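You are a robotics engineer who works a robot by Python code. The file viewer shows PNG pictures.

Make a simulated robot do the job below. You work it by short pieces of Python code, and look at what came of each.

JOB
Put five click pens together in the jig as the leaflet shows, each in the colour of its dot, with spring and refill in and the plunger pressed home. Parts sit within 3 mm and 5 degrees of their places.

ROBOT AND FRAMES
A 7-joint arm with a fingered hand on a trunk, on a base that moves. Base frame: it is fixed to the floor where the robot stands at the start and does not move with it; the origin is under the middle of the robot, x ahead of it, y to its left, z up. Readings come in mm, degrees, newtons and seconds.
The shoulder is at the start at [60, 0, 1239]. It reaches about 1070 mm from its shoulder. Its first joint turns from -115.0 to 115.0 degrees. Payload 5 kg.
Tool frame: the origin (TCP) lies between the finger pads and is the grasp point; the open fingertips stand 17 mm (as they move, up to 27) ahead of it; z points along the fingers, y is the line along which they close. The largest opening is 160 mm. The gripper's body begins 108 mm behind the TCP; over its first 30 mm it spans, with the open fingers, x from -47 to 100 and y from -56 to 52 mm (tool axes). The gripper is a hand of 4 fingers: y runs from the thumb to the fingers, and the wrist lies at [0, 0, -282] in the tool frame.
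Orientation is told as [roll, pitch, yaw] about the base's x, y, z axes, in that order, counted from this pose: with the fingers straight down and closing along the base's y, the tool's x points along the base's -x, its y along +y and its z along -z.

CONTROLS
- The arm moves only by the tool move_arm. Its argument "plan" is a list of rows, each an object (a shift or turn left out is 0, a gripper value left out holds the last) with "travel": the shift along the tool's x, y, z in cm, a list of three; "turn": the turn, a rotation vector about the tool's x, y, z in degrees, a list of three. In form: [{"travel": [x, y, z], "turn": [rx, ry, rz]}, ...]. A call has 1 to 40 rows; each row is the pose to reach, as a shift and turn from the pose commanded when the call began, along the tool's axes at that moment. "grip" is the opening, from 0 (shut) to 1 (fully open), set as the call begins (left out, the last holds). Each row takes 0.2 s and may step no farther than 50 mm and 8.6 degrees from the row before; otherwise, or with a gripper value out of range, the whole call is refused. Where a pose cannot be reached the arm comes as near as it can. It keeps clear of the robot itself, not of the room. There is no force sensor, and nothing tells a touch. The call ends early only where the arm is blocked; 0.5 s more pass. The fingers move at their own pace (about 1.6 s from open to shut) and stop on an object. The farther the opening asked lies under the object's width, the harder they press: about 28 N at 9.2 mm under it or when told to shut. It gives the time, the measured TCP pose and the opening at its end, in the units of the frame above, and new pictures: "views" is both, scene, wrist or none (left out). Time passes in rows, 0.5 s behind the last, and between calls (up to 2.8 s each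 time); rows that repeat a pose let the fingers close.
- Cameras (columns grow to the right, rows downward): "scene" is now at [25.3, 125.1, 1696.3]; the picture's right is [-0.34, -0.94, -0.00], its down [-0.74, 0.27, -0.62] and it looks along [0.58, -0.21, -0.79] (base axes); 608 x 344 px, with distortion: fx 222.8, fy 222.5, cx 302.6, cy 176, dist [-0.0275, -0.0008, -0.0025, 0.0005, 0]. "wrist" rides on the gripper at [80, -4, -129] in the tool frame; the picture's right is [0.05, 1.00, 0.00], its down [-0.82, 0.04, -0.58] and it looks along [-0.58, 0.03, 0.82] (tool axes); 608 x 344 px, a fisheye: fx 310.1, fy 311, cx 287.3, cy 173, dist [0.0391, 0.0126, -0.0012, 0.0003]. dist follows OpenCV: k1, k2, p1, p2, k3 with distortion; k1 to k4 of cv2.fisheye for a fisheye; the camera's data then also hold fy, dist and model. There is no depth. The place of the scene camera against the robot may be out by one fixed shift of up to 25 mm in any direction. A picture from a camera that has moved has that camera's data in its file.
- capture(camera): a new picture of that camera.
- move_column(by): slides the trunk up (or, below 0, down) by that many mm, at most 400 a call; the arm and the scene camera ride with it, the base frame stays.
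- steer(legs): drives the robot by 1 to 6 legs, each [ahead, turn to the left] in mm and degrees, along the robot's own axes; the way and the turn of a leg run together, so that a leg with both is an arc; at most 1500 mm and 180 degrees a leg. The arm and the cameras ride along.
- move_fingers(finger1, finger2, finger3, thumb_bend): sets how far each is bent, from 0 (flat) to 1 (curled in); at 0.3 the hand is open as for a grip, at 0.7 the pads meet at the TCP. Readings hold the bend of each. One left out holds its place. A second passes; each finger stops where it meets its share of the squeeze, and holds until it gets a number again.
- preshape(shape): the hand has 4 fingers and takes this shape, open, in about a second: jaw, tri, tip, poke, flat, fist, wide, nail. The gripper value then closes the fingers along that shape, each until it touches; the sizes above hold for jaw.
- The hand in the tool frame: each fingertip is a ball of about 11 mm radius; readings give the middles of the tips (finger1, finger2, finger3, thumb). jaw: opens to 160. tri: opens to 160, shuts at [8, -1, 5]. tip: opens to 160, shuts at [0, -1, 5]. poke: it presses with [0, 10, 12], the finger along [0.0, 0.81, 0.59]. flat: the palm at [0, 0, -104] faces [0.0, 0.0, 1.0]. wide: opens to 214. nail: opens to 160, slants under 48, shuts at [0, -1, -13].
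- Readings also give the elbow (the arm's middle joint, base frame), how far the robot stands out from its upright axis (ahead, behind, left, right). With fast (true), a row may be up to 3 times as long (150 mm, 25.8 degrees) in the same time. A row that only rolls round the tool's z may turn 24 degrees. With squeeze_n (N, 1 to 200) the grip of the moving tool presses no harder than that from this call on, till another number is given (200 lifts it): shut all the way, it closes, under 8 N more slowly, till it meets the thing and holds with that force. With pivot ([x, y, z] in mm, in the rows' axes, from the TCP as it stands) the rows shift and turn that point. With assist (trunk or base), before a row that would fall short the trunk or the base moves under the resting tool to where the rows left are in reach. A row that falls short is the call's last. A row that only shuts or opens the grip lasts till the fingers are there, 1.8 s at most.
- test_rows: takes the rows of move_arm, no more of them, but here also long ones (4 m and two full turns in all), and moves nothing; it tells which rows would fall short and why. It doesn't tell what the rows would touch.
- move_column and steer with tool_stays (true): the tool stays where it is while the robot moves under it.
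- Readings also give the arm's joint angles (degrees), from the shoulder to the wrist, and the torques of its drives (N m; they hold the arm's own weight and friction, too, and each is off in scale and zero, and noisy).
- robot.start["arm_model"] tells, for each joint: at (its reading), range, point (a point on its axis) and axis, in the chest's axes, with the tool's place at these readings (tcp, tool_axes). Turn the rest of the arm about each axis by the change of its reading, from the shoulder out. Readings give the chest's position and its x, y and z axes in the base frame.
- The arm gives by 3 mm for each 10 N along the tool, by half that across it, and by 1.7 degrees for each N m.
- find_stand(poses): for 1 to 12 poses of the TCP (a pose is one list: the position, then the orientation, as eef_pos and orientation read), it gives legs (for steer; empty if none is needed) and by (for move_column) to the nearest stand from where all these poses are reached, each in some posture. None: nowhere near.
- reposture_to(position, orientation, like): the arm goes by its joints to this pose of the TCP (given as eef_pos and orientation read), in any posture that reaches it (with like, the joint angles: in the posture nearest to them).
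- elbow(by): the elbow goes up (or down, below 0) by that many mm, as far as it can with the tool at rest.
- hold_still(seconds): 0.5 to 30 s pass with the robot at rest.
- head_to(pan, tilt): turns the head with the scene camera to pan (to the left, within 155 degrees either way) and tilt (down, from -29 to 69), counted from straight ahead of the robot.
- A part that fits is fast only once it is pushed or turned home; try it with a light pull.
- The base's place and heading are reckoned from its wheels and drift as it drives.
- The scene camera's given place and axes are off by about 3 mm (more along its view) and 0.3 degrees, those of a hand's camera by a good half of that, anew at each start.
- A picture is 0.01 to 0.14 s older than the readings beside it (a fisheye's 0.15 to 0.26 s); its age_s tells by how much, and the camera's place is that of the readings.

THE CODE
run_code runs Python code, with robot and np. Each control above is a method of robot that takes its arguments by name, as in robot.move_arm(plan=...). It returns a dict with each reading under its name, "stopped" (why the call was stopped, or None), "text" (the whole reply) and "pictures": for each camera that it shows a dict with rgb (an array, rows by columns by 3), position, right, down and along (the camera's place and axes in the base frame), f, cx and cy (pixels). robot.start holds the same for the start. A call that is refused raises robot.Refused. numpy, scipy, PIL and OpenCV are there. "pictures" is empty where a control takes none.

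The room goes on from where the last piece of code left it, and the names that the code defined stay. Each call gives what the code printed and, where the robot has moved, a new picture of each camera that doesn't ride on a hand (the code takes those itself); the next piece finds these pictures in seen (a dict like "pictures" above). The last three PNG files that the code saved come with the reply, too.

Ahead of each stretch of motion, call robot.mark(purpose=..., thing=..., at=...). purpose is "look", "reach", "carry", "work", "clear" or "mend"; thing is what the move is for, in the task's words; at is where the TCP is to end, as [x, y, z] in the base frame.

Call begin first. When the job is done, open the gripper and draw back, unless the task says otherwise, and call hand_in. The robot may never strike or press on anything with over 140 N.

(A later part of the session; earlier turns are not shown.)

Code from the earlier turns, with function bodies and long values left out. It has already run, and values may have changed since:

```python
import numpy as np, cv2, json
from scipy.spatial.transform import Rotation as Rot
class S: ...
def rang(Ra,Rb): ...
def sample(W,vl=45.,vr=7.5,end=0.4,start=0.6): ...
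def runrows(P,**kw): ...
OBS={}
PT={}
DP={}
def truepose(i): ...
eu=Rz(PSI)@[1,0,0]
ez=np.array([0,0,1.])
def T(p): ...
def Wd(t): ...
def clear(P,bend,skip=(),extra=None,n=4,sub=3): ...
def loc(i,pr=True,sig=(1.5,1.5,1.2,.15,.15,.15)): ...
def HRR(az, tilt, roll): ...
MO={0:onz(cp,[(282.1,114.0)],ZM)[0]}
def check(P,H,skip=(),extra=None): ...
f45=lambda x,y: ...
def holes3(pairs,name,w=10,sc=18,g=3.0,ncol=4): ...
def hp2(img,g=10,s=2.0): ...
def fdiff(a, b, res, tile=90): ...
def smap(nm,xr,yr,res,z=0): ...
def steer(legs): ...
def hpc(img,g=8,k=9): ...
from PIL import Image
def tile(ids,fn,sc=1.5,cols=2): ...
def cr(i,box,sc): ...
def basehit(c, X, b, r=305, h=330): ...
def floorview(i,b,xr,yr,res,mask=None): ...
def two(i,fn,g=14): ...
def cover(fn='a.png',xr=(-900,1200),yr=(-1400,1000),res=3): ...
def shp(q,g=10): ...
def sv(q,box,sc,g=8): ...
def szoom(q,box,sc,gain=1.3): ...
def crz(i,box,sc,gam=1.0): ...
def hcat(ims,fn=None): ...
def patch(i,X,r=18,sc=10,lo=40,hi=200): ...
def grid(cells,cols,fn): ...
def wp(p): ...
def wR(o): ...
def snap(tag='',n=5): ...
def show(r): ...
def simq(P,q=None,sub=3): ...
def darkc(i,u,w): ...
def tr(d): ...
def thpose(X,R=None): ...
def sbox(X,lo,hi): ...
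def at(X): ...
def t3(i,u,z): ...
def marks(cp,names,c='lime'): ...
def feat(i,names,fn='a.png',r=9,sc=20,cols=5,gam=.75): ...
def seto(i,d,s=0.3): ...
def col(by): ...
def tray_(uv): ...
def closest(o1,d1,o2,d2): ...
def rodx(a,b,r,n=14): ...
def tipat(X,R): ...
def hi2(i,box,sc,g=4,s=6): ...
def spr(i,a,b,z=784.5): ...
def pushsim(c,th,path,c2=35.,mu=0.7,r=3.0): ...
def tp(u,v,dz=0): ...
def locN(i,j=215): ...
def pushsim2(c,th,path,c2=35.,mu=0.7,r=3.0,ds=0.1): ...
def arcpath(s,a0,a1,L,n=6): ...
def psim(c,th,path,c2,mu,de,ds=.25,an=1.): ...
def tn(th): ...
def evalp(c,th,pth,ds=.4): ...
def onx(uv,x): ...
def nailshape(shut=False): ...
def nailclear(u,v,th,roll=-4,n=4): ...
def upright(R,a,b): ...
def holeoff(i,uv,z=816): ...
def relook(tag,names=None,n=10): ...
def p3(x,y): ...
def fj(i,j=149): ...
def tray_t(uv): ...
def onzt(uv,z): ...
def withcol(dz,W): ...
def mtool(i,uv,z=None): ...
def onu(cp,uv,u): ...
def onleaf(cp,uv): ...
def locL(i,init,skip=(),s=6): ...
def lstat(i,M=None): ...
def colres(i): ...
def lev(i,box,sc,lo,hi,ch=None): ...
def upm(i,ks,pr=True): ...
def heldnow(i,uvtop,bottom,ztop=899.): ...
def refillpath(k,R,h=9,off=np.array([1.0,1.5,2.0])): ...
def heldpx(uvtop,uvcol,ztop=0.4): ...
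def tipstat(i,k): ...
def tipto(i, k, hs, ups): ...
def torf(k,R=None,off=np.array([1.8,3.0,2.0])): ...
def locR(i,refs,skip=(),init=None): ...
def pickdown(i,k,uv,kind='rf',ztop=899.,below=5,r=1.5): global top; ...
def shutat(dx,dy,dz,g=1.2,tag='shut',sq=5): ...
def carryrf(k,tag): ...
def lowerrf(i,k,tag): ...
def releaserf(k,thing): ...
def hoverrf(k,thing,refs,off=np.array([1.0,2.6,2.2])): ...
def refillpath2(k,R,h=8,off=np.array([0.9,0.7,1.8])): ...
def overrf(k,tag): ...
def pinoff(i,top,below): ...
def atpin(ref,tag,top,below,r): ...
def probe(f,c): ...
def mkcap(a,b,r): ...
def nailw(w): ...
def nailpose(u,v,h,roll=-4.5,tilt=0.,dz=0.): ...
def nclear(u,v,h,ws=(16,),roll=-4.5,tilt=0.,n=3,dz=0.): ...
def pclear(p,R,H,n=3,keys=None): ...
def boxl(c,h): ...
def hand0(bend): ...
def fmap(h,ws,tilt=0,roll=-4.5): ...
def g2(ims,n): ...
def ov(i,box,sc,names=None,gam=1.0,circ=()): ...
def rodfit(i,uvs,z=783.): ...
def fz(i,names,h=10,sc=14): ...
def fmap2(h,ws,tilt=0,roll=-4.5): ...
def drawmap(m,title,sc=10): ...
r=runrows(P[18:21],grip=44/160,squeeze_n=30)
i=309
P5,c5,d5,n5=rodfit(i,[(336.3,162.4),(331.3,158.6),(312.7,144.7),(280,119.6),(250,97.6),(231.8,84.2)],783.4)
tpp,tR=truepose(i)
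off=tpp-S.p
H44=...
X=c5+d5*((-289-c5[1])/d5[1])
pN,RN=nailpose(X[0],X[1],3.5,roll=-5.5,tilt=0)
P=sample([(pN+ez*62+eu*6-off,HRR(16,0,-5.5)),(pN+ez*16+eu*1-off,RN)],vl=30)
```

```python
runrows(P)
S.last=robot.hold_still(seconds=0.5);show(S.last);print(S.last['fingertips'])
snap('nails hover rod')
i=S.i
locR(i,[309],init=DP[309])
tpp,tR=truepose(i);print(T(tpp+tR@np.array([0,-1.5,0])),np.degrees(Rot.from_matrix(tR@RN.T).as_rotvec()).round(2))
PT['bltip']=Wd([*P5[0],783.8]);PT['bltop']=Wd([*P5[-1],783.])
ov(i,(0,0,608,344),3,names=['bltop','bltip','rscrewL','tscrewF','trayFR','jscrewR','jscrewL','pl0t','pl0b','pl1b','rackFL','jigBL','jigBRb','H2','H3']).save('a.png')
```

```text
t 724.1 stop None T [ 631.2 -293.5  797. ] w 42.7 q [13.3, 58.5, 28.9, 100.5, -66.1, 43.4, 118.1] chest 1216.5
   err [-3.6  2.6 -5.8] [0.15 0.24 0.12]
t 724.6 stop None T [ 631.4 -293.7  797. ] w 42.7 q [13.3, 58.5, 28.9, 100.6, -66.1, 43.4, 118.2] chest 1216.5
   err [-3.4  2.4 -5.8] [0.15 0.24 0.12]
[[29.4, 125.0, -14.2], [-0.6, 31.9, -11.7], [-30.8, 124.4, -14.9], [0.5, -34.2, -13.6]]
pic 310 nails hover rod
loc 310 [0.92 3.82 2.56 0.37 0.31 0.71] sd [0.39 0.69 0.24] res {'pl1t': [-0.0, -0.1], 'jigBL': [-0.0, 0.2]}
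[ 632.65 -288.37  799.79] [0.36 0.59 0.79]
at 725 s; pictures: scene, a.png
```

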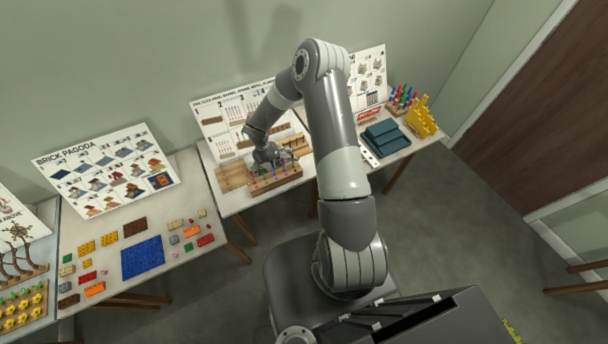

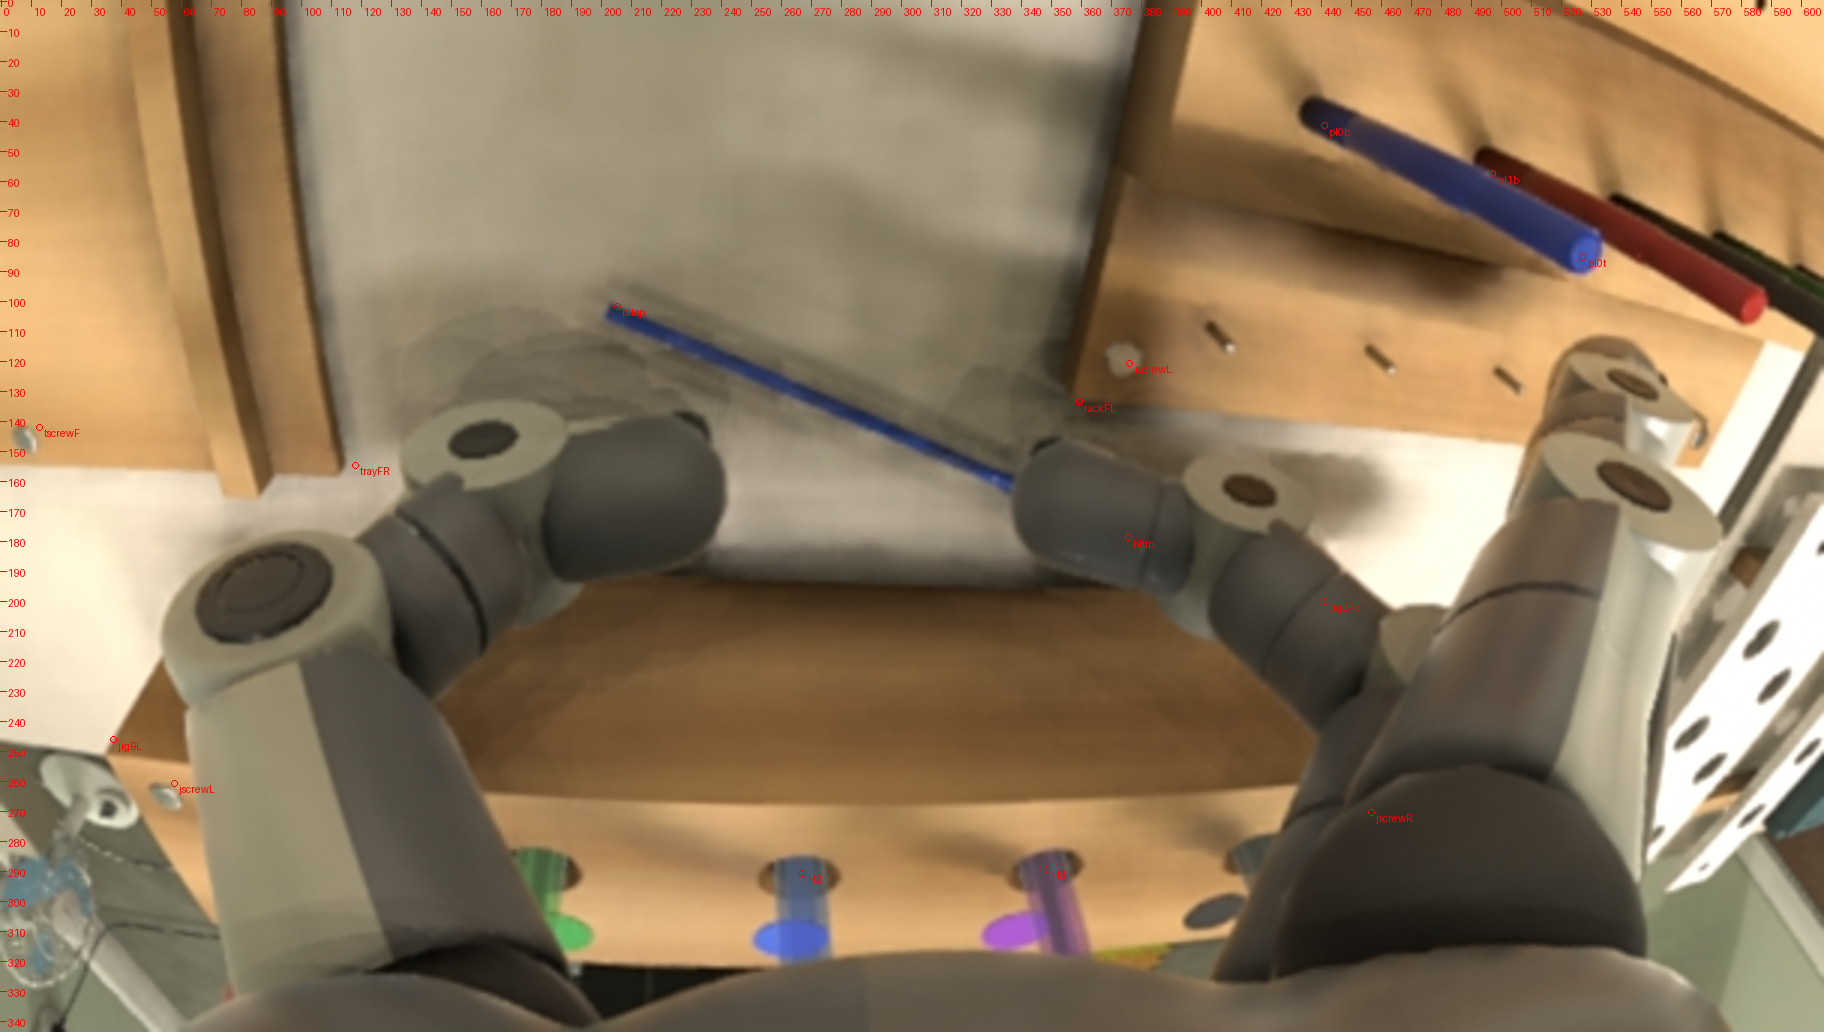

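```python
i=310
for k in [k for k in OBS if k[0]==i]: del OBS[k]
for n,uv in {'rscrewL':(374.0,118.8),'tscrewF':(7.6,145.8),'trayFR':(111.8,157.8),'jscrewL':(54.8,264.5),'pl0t':(528,84.5),'bltop':(201.3,103),'pl1t':(583.7,102)}.items(): OBS[(i,n)]=(*uv,0.6)
DP[i]=DP[309].copy();loc(i,sig=(2.5,2.5,2,.25,.25,.25))
fz(i,['rscrewL','tscrewF','trayFR','jscrewL','pl0t','bltop','pl1t','jigBL','rackFL'],h=10,sc=15).save('a.png')
tpp,tR=truepose(i);print(T(tpp+tR@np.array([0,-1.5,0])),np.degrees(Rot.from_matrix(tR@RN.T).as_rotvec()).round(2))
P6,c6,d6,n6=rodfit(i,[(334,160.3),(300,145.7),(250,123.6),(201.3,103)],783.3)
for nm,pt in (('thumb nail',(0,-25,0)),('f2 nail',(0,22.5,0))):
    for x in (-7,7): print(nm,x,((T(tpp+tR@(np.array(pt)+[x,0,0]))[:2]-c6)@n6).round(1))
print(pclear(tpp-ez*(T(tpp)[2]-781.5),tR,nailw(43),6))
```

```text
loc 310 [ 0.72  2.12  0.92 -0.33  0.33  0.32] sd [0.16 0.23 0.21] res {'rscrewL': [-0.1, 1.0], 'tscrewF': [0.0, 0.0], 'trayFR': [1.8, -0.4], 'jscrewL': [-0.2, 0.7], 'pl0t': [-0.5, -1.1], 'bltop': [-0.5, -0.3], 'pl1t': [0.5, 0.5]}
[ 632.16 -290.01  798.13] [-0.33  0.61  0.39]
[[619.1, -320.3], [627.5, -299.0], [639.1, -270.9], [649.4, -245.7]] heading 67.8 res [ 0.12 -0.18  0.03  0.03] len 80.6
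thumb nail -7 -15.8
thumb nail 7 -3.3
f2 nail -7 5.0
f2 nail 7 17.6
[(2.0, 'rack1', 'f2tip'), (2.6, 'rack2', 'f1tip'), (6.7, 'bar1', 'palm'), (7.7, 'jig', 'f3mid'), (8.2, 'bar2', 'palm'), (9.0, 'peg2', 'f1tip')]
at 725 s; pictures: a.png
```

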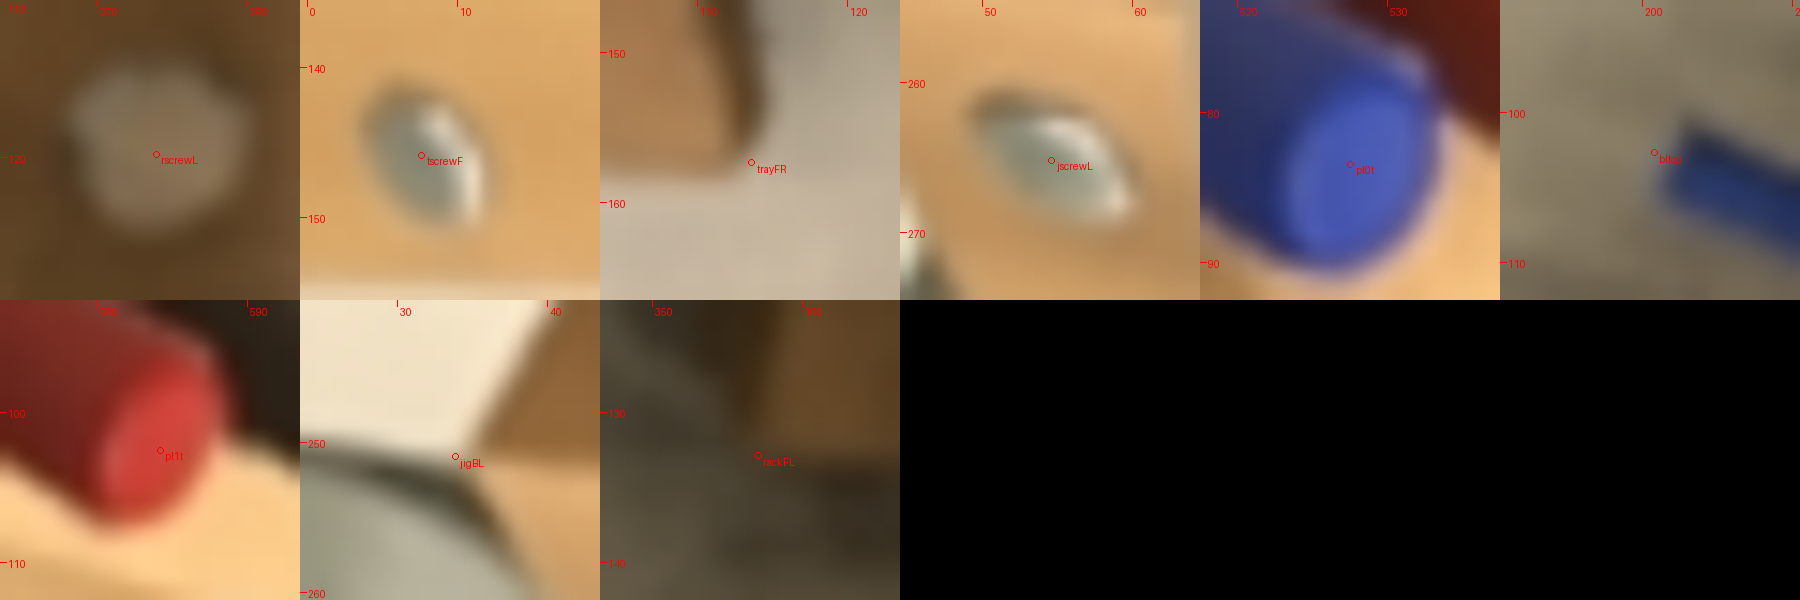

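```python
z0=S.p.copy()
col(-15.8)
S.last=robot.hold_still(seconds=0.5);show(S.last);print(S.last['fingertips'],S.last['joint torques'])
snap('nails landed')
i=S.i
locR(i,[310],init=DP[310])
tpp,tR=truepose(i);print(T(tpp+tR@np.array([0,-1.5,0])),np.degrees(Rot.from_matrix(tR@RN.T).as_rotvec()).round(2))
ov(i,(130,70,430,230),6,names=['bltop','bltip','rscrewL','rackFL']).save('a.png')
```

```text
t 725.5 stop None T [ 631.8 -293.2  783.4] w 43.0 q [13.9, 58.8, 29.6, 100.6, -67.1, 43.7, 118.6] chest 1202.4
   err [-3.1  3.  -3.6] [0.15 0.24 0.12]
t 726.0 stop None T [ 631.8 -293.2  783.3] w 43.0 q [14.0, 58.9, 29.6, 100.6, -67.1, 43.7, 118.5] chest 1202.4
   err [-3.1  3.  -3.7] [0.15 0.24 0.02]
[[29.4, 125.0, -14.2], [-0.6, 31.9, -11.7], [-30.8, 124.4, -14.9], [0.5, -34.2, -13.6]] [0.63, -24.12, 5.92, -6.47, -0.09, -0.02, 0.0]
pic 311 nails landed
loc 311 [ 0.15 -0.87  0.04 -0.11  0.89  0.07] sd [0.24 0.37 0.24] res {'trayFR': [0.6, 0.3], 'jscrewL': [-0.5, -0.1], 'pl0t': [-0.0, -0.1]}
[ 631.33 -290.87  782.46] [0.04 1.24 0.11]
at 726 s; pictures: scene, a.png
```

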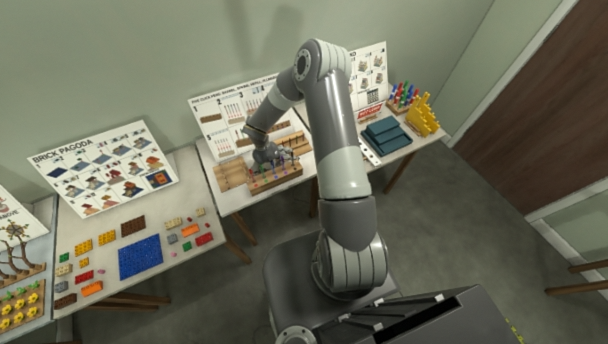

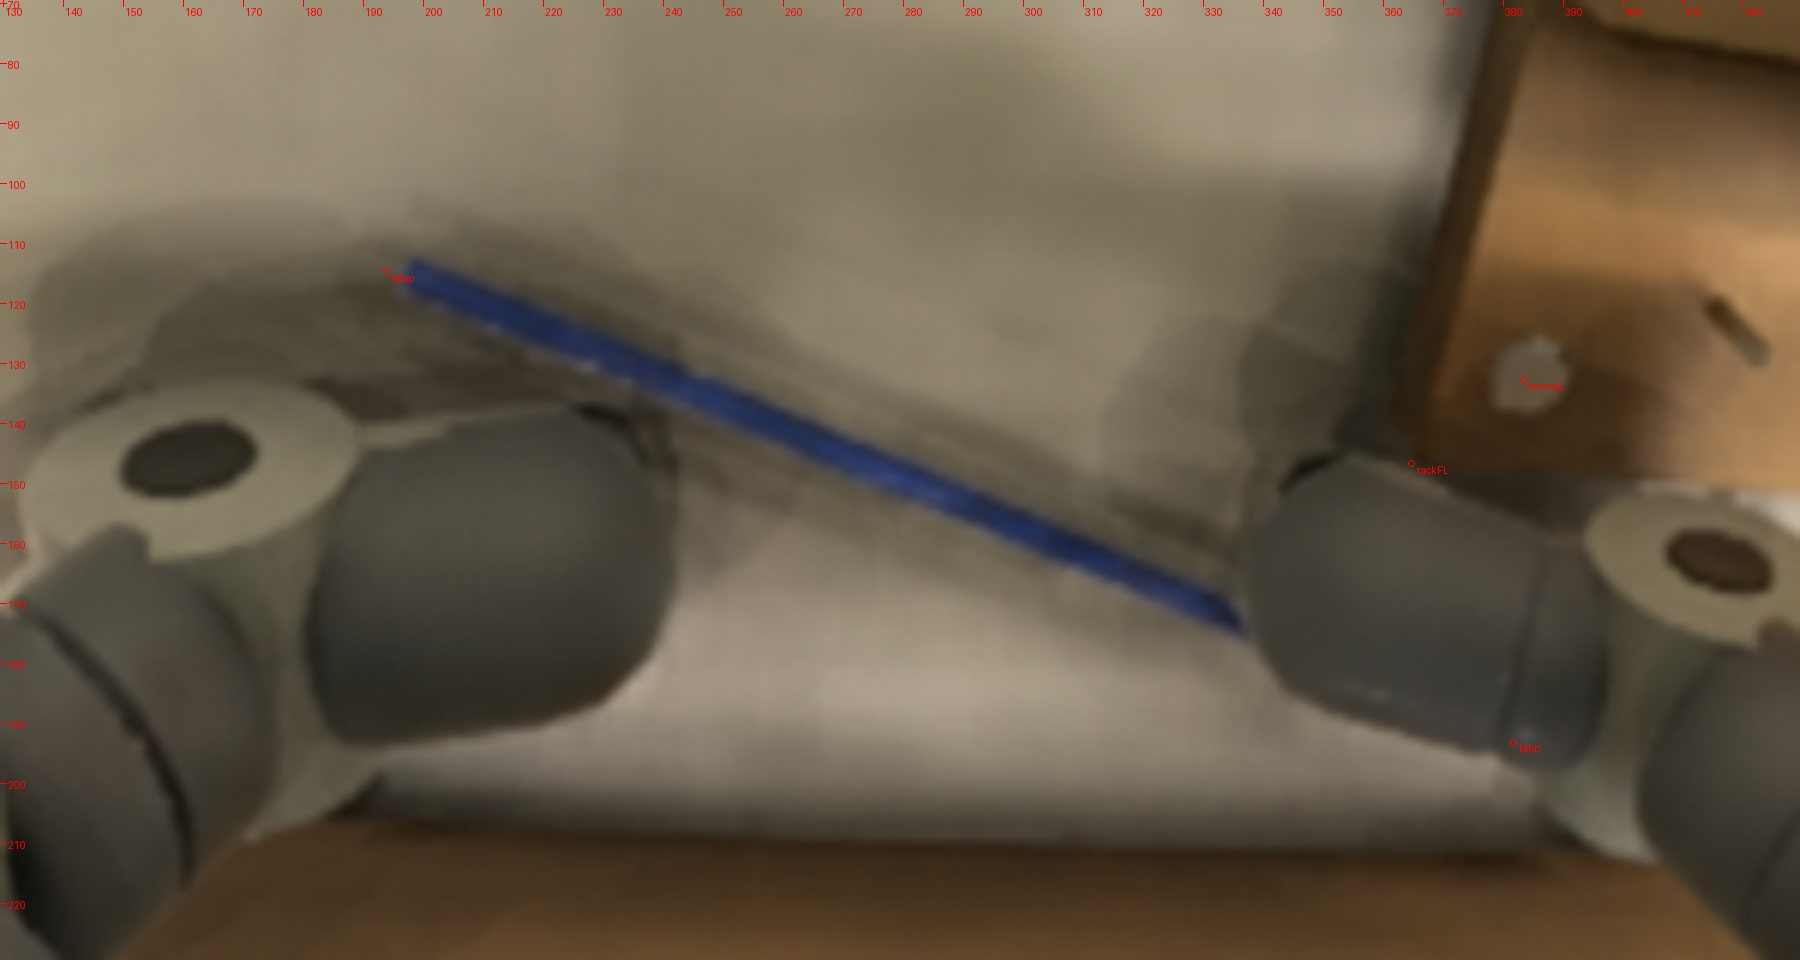

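```python
i=311
OBS[(i,'rscrewL')]=(384.5,132.0,0.6);OBS[(i,'bltop')]=(196.5,115,0.6)
OBS[(310,'bltop')]=(201.6,103.3,0.6)
DP[i]=DP[310].copy();loc(i,sig=(2.5,2.5,2,.25,.25,.25))
fz(i,['rscrewL','tscrewF','trayFR','jscrewL','pl0t','bltop','pl1t','jigBL','H2','H3'],h=10,sc=15).save('a.png')
tpp,tR=truepose(i);print(T(tpp+tR@np.array([0,-1.5,0])),np.degrees(Rot.from_matrix(tR@RN.T).as_rotvec()).round(2))
print(T(S.pics[310]['position']),T(S.pics[311]['position']))
```

```text
loc 311 [ 0.23 -0.16  0.38 -0.29  0.63  0.32] sd [0.17 0.25 0.2 ] res {'trayFR': [1.5, 0.1], 'jscrewL': [-0.2, 0.0], 'pl0t': [0.1, -0.2], 'rscrewL': [-0.3, 1.0], 'bltop': [-0.9, -0.4]}
[ 631.53 -290.19  782.79] [-0.14  0.98  0.36]
[ 710.91 -272.12  925.2 ] [ 711.29 -270.56  910.4 ]
at 726 s; pictures: a.png
```

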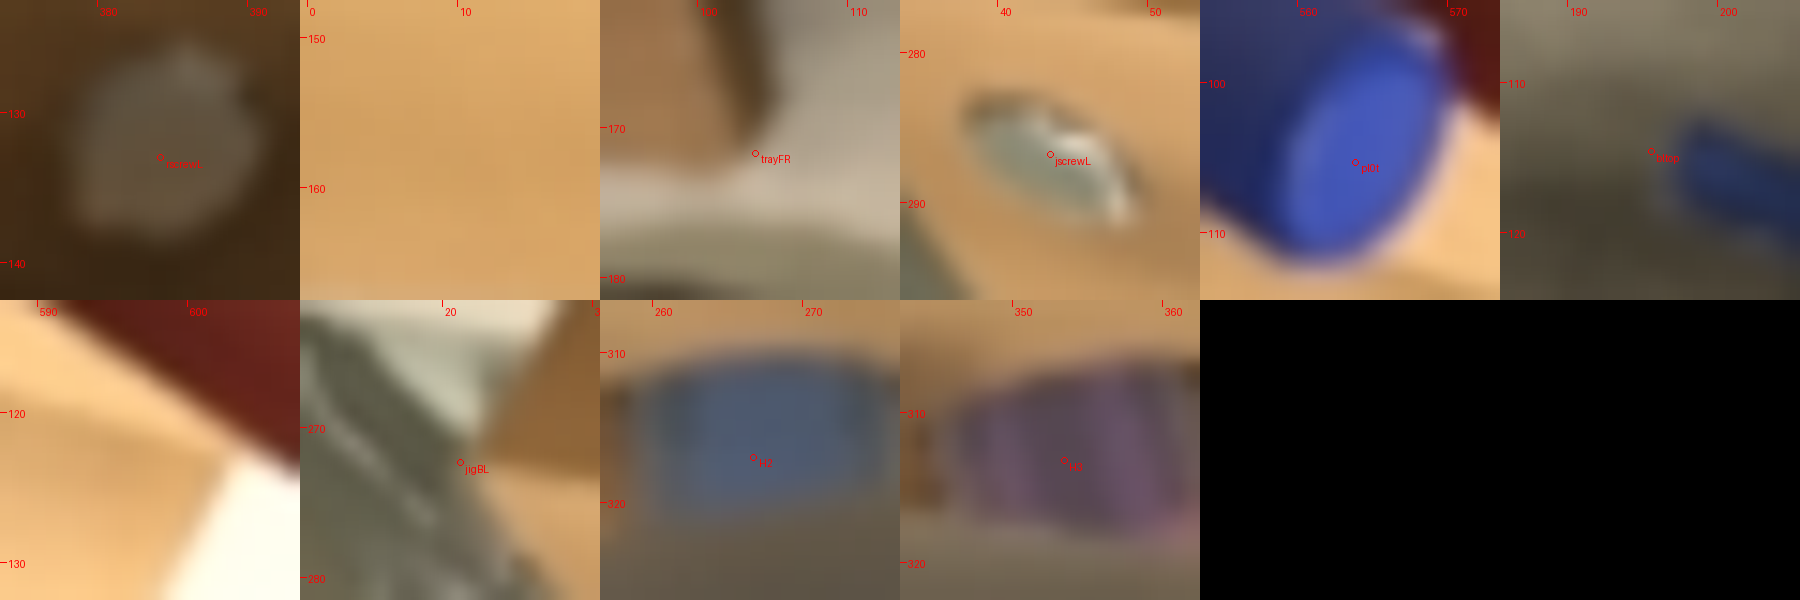

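```python
off=tpp-S.p;S.off=off.copy()
dR=tR@S.R.T
W=[]
for t in (0,0.0,0.1,0.28,0.48,0.68,0.86,1.0):
    p,R=nailpose(631.5+24.5*t,-290.2+4.2*t,3.5-13.5*t,roll=-5.3,dz=1.3-1.3*min(1,0.3+t*4));W.append((p-off,R))
print([ (p-S.p).round(1).tolist() for p,R in W[:3]],[round(rang(R,S.R),2) for p,R in W[:2]])
clear(W[2:],nailw(24),skip=('table',),n=6)
r=runrows(W,grip=24/160,squeeze_n=9);print(r['fingertips'],r['joint torques'])
S.last=robot.hold_still(seconds=0.5);show(S.last);print(S.last['fingertips'],S.last['joint torques'])
snap('swept')
i=S.i
locR(i,[311,310,309],init=DP[310],skip=('bltop',))
tpp,tR=truepose(i);print(T(tpp+tR@np.array([0,-1.5,0])))
ov(i,(0,0,608,344),3,names=['rscrewL','tscrewF','trayFR','jscrewR','jscrewL','pl0t','pl0b','pl1b','rackFL','jigBL','jigBRb','H2','H3']).save('a.png')
```

```text
[[-0.0, -0.0, -0.4], [-0.0, -0.0, -0.4], [2.3, 0.8, -0.9]] [np.float64(0.2), np.float64(0.2)]
6 rows; nearest: [(3.3, 'rack1', 'f2tip', 2), (3.7, 'peg2', 'f1tip', 5), (4.3, 'jig', 'f3tip', 5), (4.5, 'rack2', 'f1tip', 0), (6.1, 'bar1', 'palm', 0), (7.1, 'bar2', 'palm', 0)]
t 727.9 stop None T [ 655.6 -290.4  780.5] w 23.2 q [12.0, 60.9, 28.8, 94.5, -62.7, 47.0, 125.4] chest 1202.4
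   err [-3.2  1.5 -5.2] [0.3  0.   0.42]
[[29.7, 124.2, -13.7], [0.3, 22.6, -12.0], [-30.8, 124.4, -14.9], [0.7, -25.3, -15.0]] [0.06, -26.32, 5.97, -7.17, -0.19, -0.02, 0.24]
t 728.4 stop None T [ 655.5 -290.6  780.7] w 23.7 q [12.0, 60.8, 28.8, 94.6, -62.8, 46.9, 125.4] chest 1202.4
   err [-3.2  1.3 -5. ] [ 0.3  -0.1   0.42]
[[29.7, 124.2, -13.7], [0.3, 22.6, -12.0], [-30.8, 124.4, -14.9], [0.7, -25.3, -15.0]] [1.0, -26.82, 5.36, -6.79, -0.42, 0.02, 0.22]
pic 312 swept
loc 312 [1.44 1.68 0.31 0.17 0.18 0.19] sd [0.35 0.49 0.45] res {'pl0t': [-0.0, -0.0], 'tscrewF': [-0.0, 0.1]}
[ 656.82 -286.36  781.23]
at 728 s; pictures: scene, a.png
```

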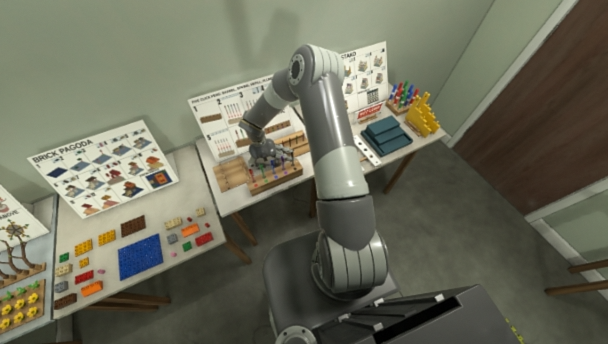

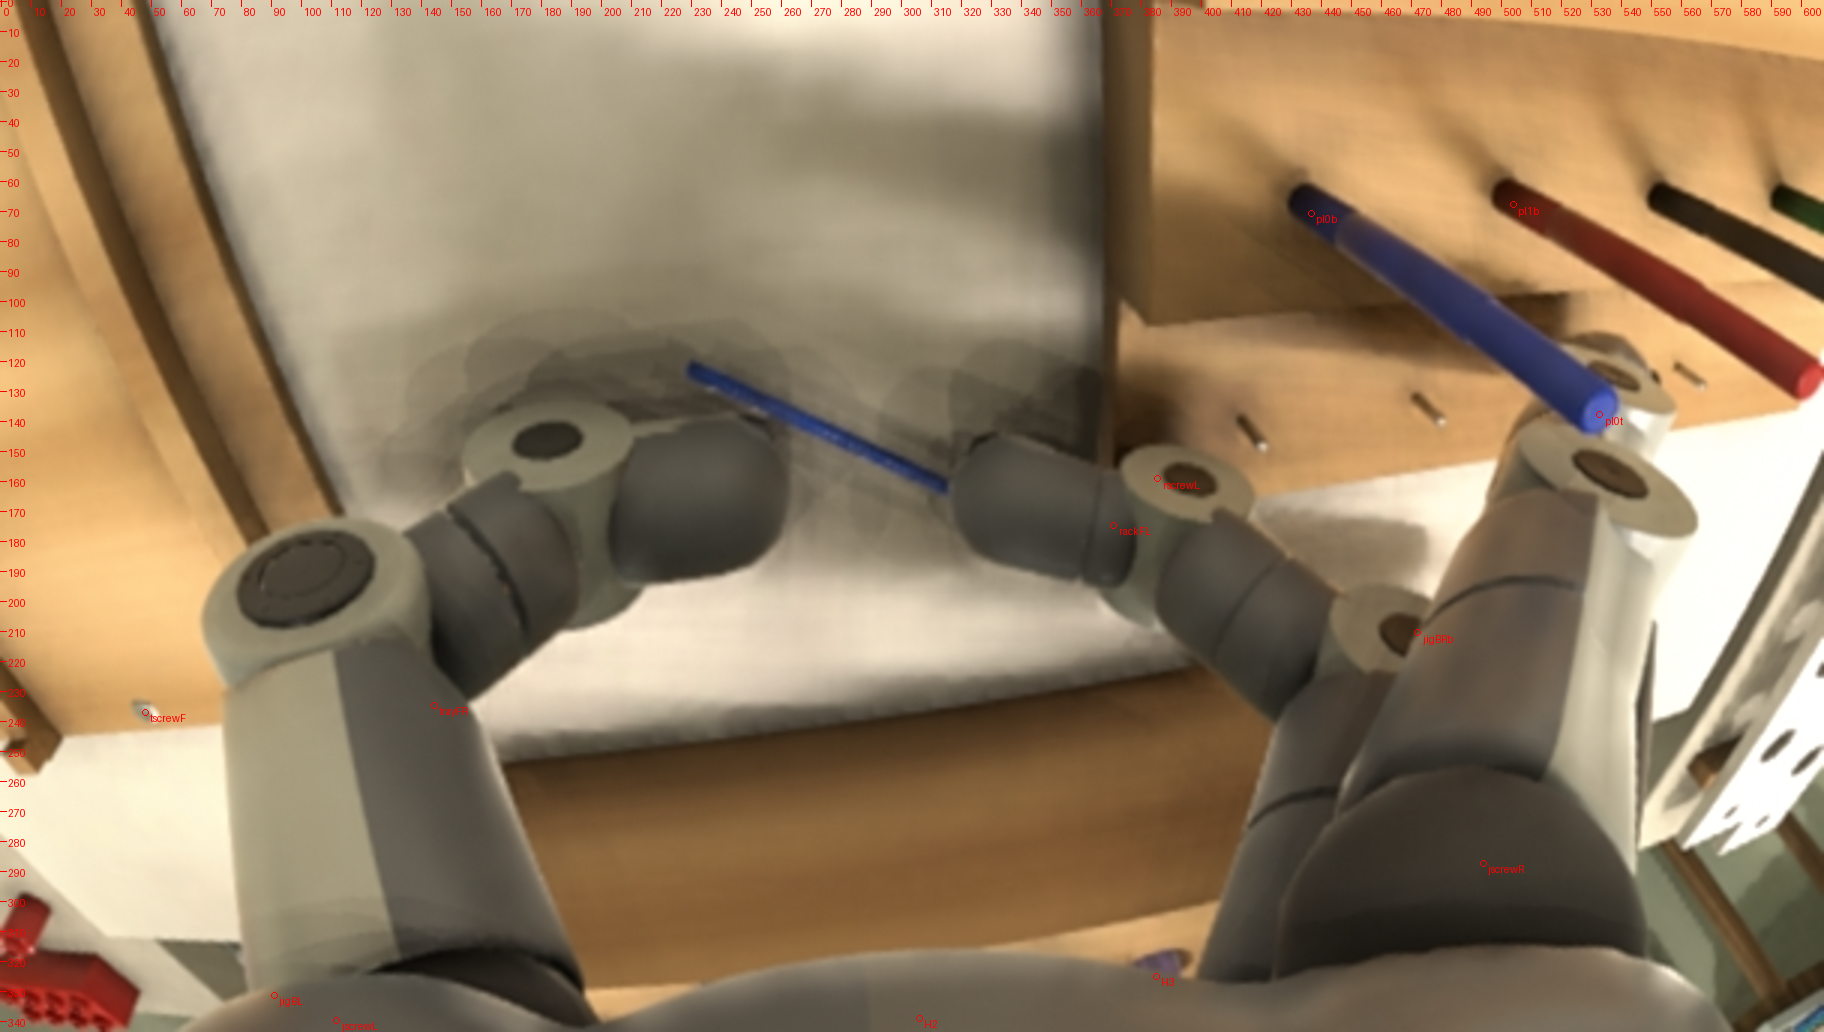

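```python
P7,c7,d7,n7=rodfit(i,[(313,162.2),(290,152),(260,137.5),(229,122.3)],783.2)
tipx=P7[-1]-d7*111.6;print('tip',tipx,'corner dist',(np.array([641,-327])-c7)@n7,'centre off',(T(tpp+tR@np.array([0,-1.5,0]))[:2]-c7)@n7,'s',(T(tpp+tR@np.array([0,-1.5,0]))[:2]-tipx)@d7)
print([(tR.T@(Wd([*x,783.2])-tpp)).round(1) for x in P7])
ov(i,(200,105,380,200),10,gam=0.7).save('a.png')
```

```text
[[650.0, -298.5], [657.9, -287.6], [668.2, -274.3], [678.5, -261.5]] heading 52.3 res [ 0.21 -0.23 -0.12  0.15] len 46.7
tip [ 610.24 -349.82] corner dist 10.539234963899695 centre off -1.7844383543308253 s 78.69414247356693
[array([-4.8, 11.7, -0.8]), array([ 1.2, -0.3, -1.9]), array([  9.3, -15. ,  -3.2]), array([ 17.3, -29.3,  -4.4])]
at 728 s; pictures: a.png
```

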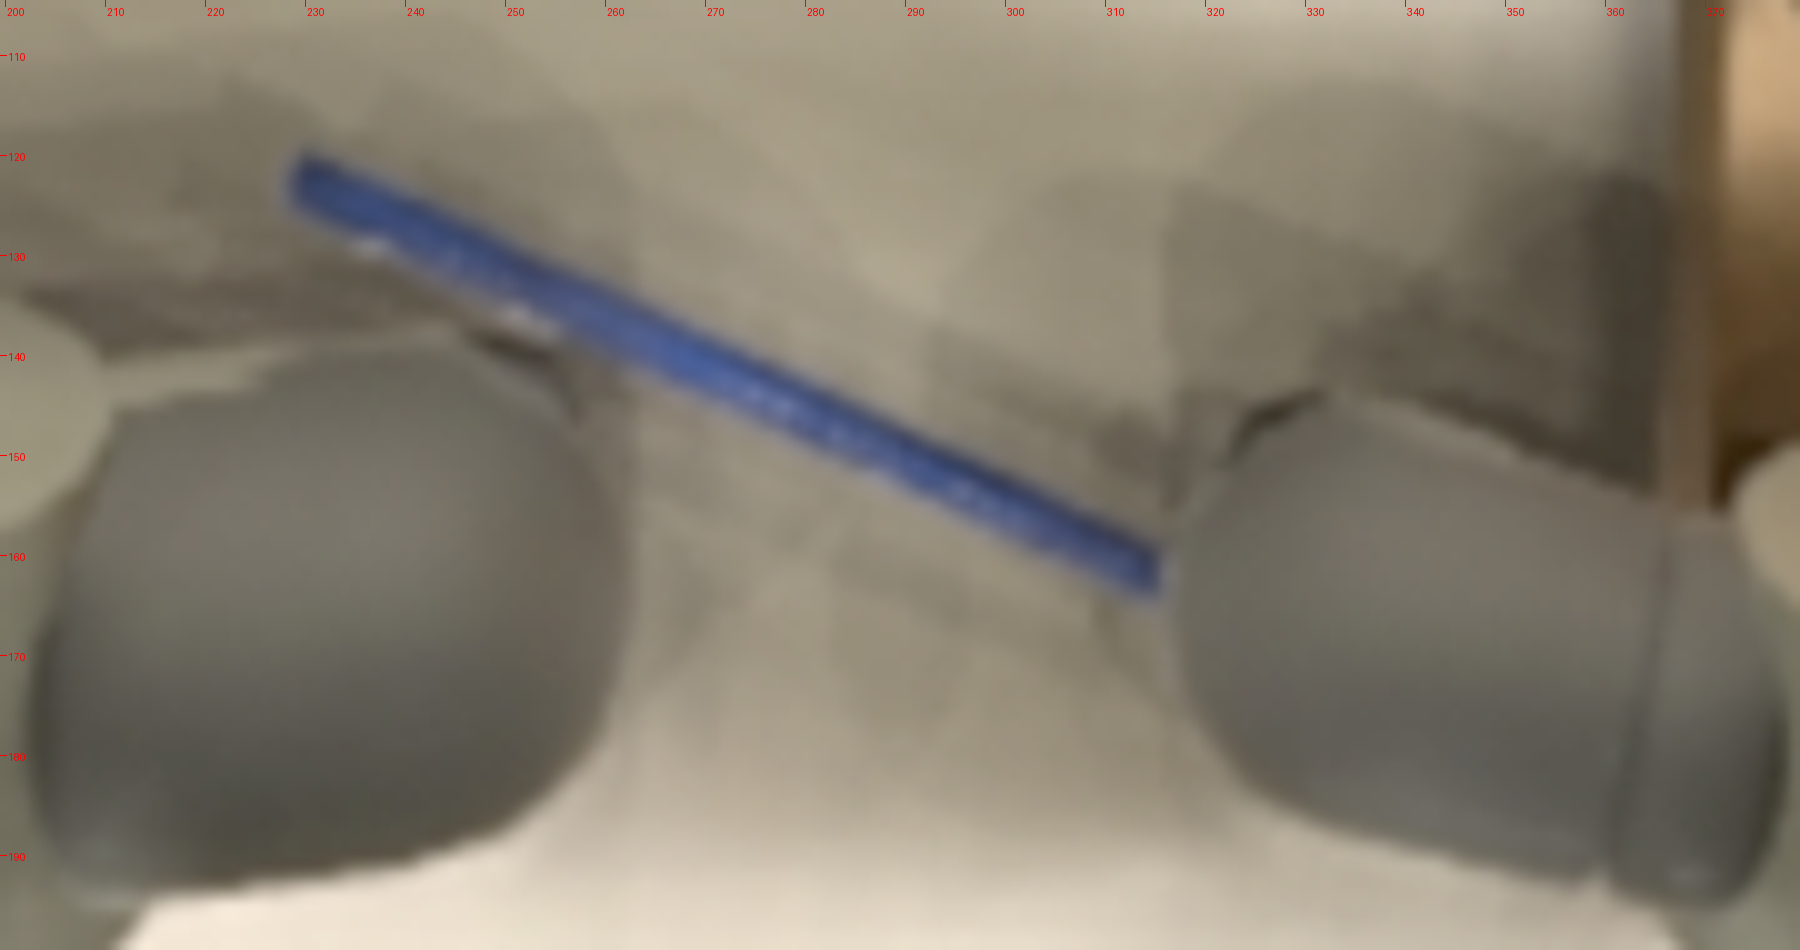

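```python
off=tpp-S.p;S.off=off.copy();p0=T(tpp+tR@np.array([0,-1.5,0]))
W=[]
for t in (0.12,0.32,0.54,0.74,0.9,1.0):
    p,R=nailpose(p0[0]+(672.5-p0[0])*t,p0[1]+(-296.5-p0[1])*t,-10-7.3*t,roll=-5.3,dz=p0[2]-781.5);W.append((p-off,R))
clear(W,nailw(16),skip=('table',),n=6);print(pclear(W[-1][0]+off,W[-1][1],nailshape(True),4))
r=runrows(W,grip=16/160,squeeze_n=9);print(r['fingertips'],r['joint torques'])
S.last=robot.hold_still(seconds=0.5);show(S.last);print(S.last['fingertips'],S.last['joint torques'])
snap('swept 2')
i=S.i
locR(i,[312,310,309],init=DP[312],skip=('bltop',))
tpp,tR=truepose(i);print(T(tpp+tR@np.array([0,-1.5,0])))
ov(i,(0,0,608,344),3,gam=0.8,names=['rscrewL','tscrewF','trayFR','jscrewR','jscrewL','pl0t','pl0b','pl1b','rackFL','jigBL','jigBRb','H2','H3']).save('a.png')
```

```text
6 rows; nearest: [(0.9, 'peg2', 'f1tip', 4), (1.6, 'rack1', 'f2tip', 5), (4.5, 'peg0', 'f2mid', 5), (5.2, 'jig', 'f3tip', 0), (5.8, 'pl1', 'f1prox', 5), (7.1, 'rack2', 'f2tip', 5)]
[(-1.7, 'rack1', 'f1tip'), (2.0, 'rack2', 'f1tip'), (3.0, 'peg2', 'f1tip'), (6.0, 'pl0', 'f1prox')]
t 730.1 stop None T [ 672.2 -299.4  782.2] w 15.4 q [11.6, 62.0, 27.9, 90.5, -60.3, 49.1, 128.1] chest 1202.5
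   err [-2.2  2.8 -3.5] [ 0.06 -0.31  0.02]
[[29.3, 121.3, -11.2], [0.1, 18.5, -11.8], [-30.1, 125.1, -15.6], [0.2, -19.7, -15.1]] [0.58, -25.24, 4.75, -5.49, -0.12, -0.34, -0.03]
t 730.6 stop None T [ 672.6 -299.1  782.7] w 15.6 q [11.7, 62.0, 28.0, 90.5, -60.2, 49.1, 128.1] chest 1202.4
   err [-1.9  3.1 -3. ] [ 0.16 -0.32  0.12]
[[29.0, 122.2, -12.8], [0.4, 19.8, -12.0], [-30.1, 125.1, -15.6], [-0.4, -19.5, -13.9]] [0.94, -23.98, 4.87, -5.22, -0.11, -0.06, 0.0]
pic 313 swept 2
loc 313 [ 1.21 -0.33 -0.2   0.01  0.02  0.01] sd [0.95 1.87 1.2 ] res {'pl1t': [0.0, -0.0]}
[ 673.07 -298.44  782.16]
at 731 s; pictures: scene, a.png
```

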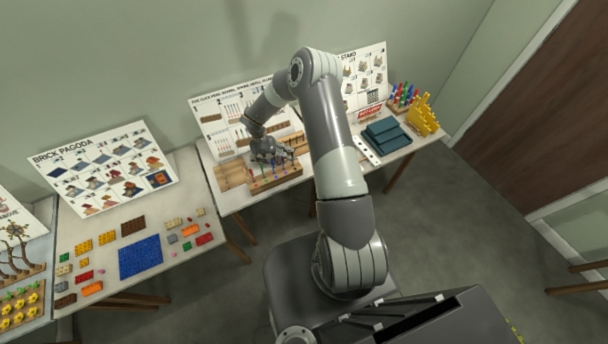

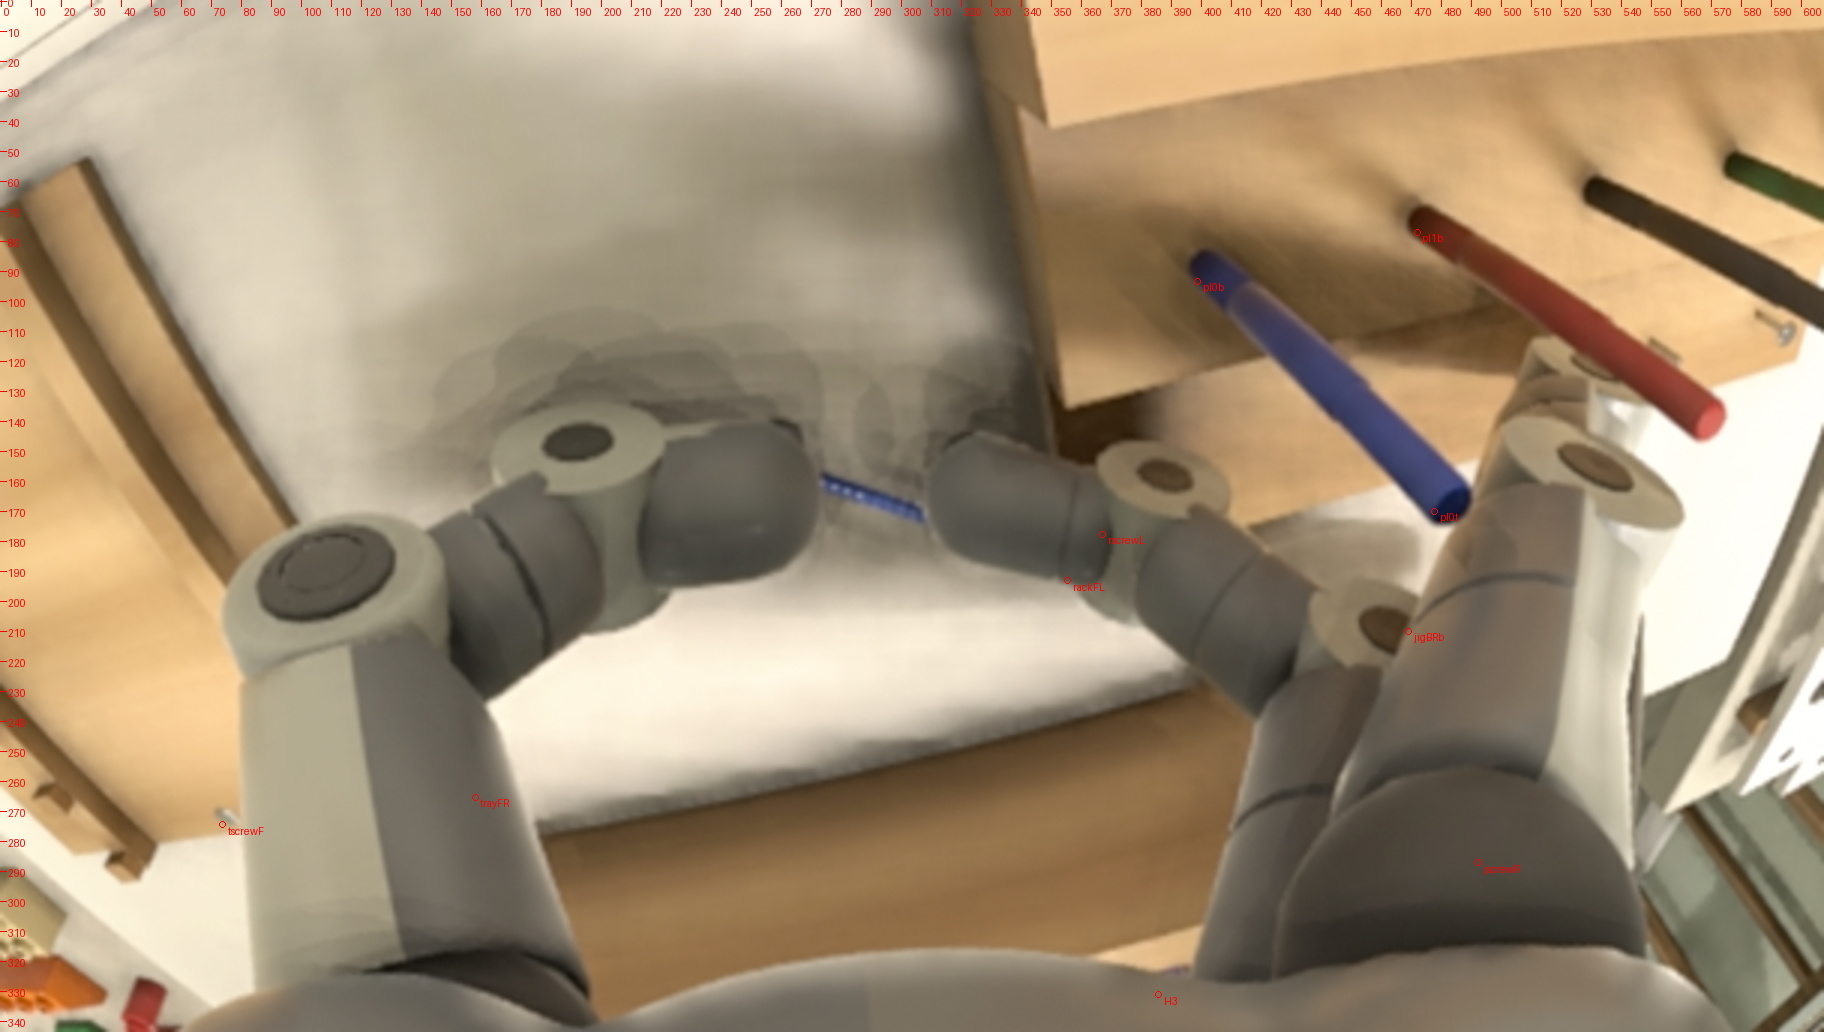

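```python
i=313
for k in [k for k in OBS if k[0]==i]: del OBS[k]
DP[i]=DP[312].copy()
fz(i,['tscrewF','pl0t','pl1t','rscrewR','rackFR','trayBR','pl0b'],h=10,sc=15).save('a.png')
ov(i,(220,120,380,210),10,gam=0.7).save('b.png')
hcat([ov(312,(510,115,560,165),15,['pl0t']),ov(313,(460,140,510,190),15,['pl0t'])]).save('c.png')
```

```text
at 731 s; pictures: a.png, b.png, c.png
```

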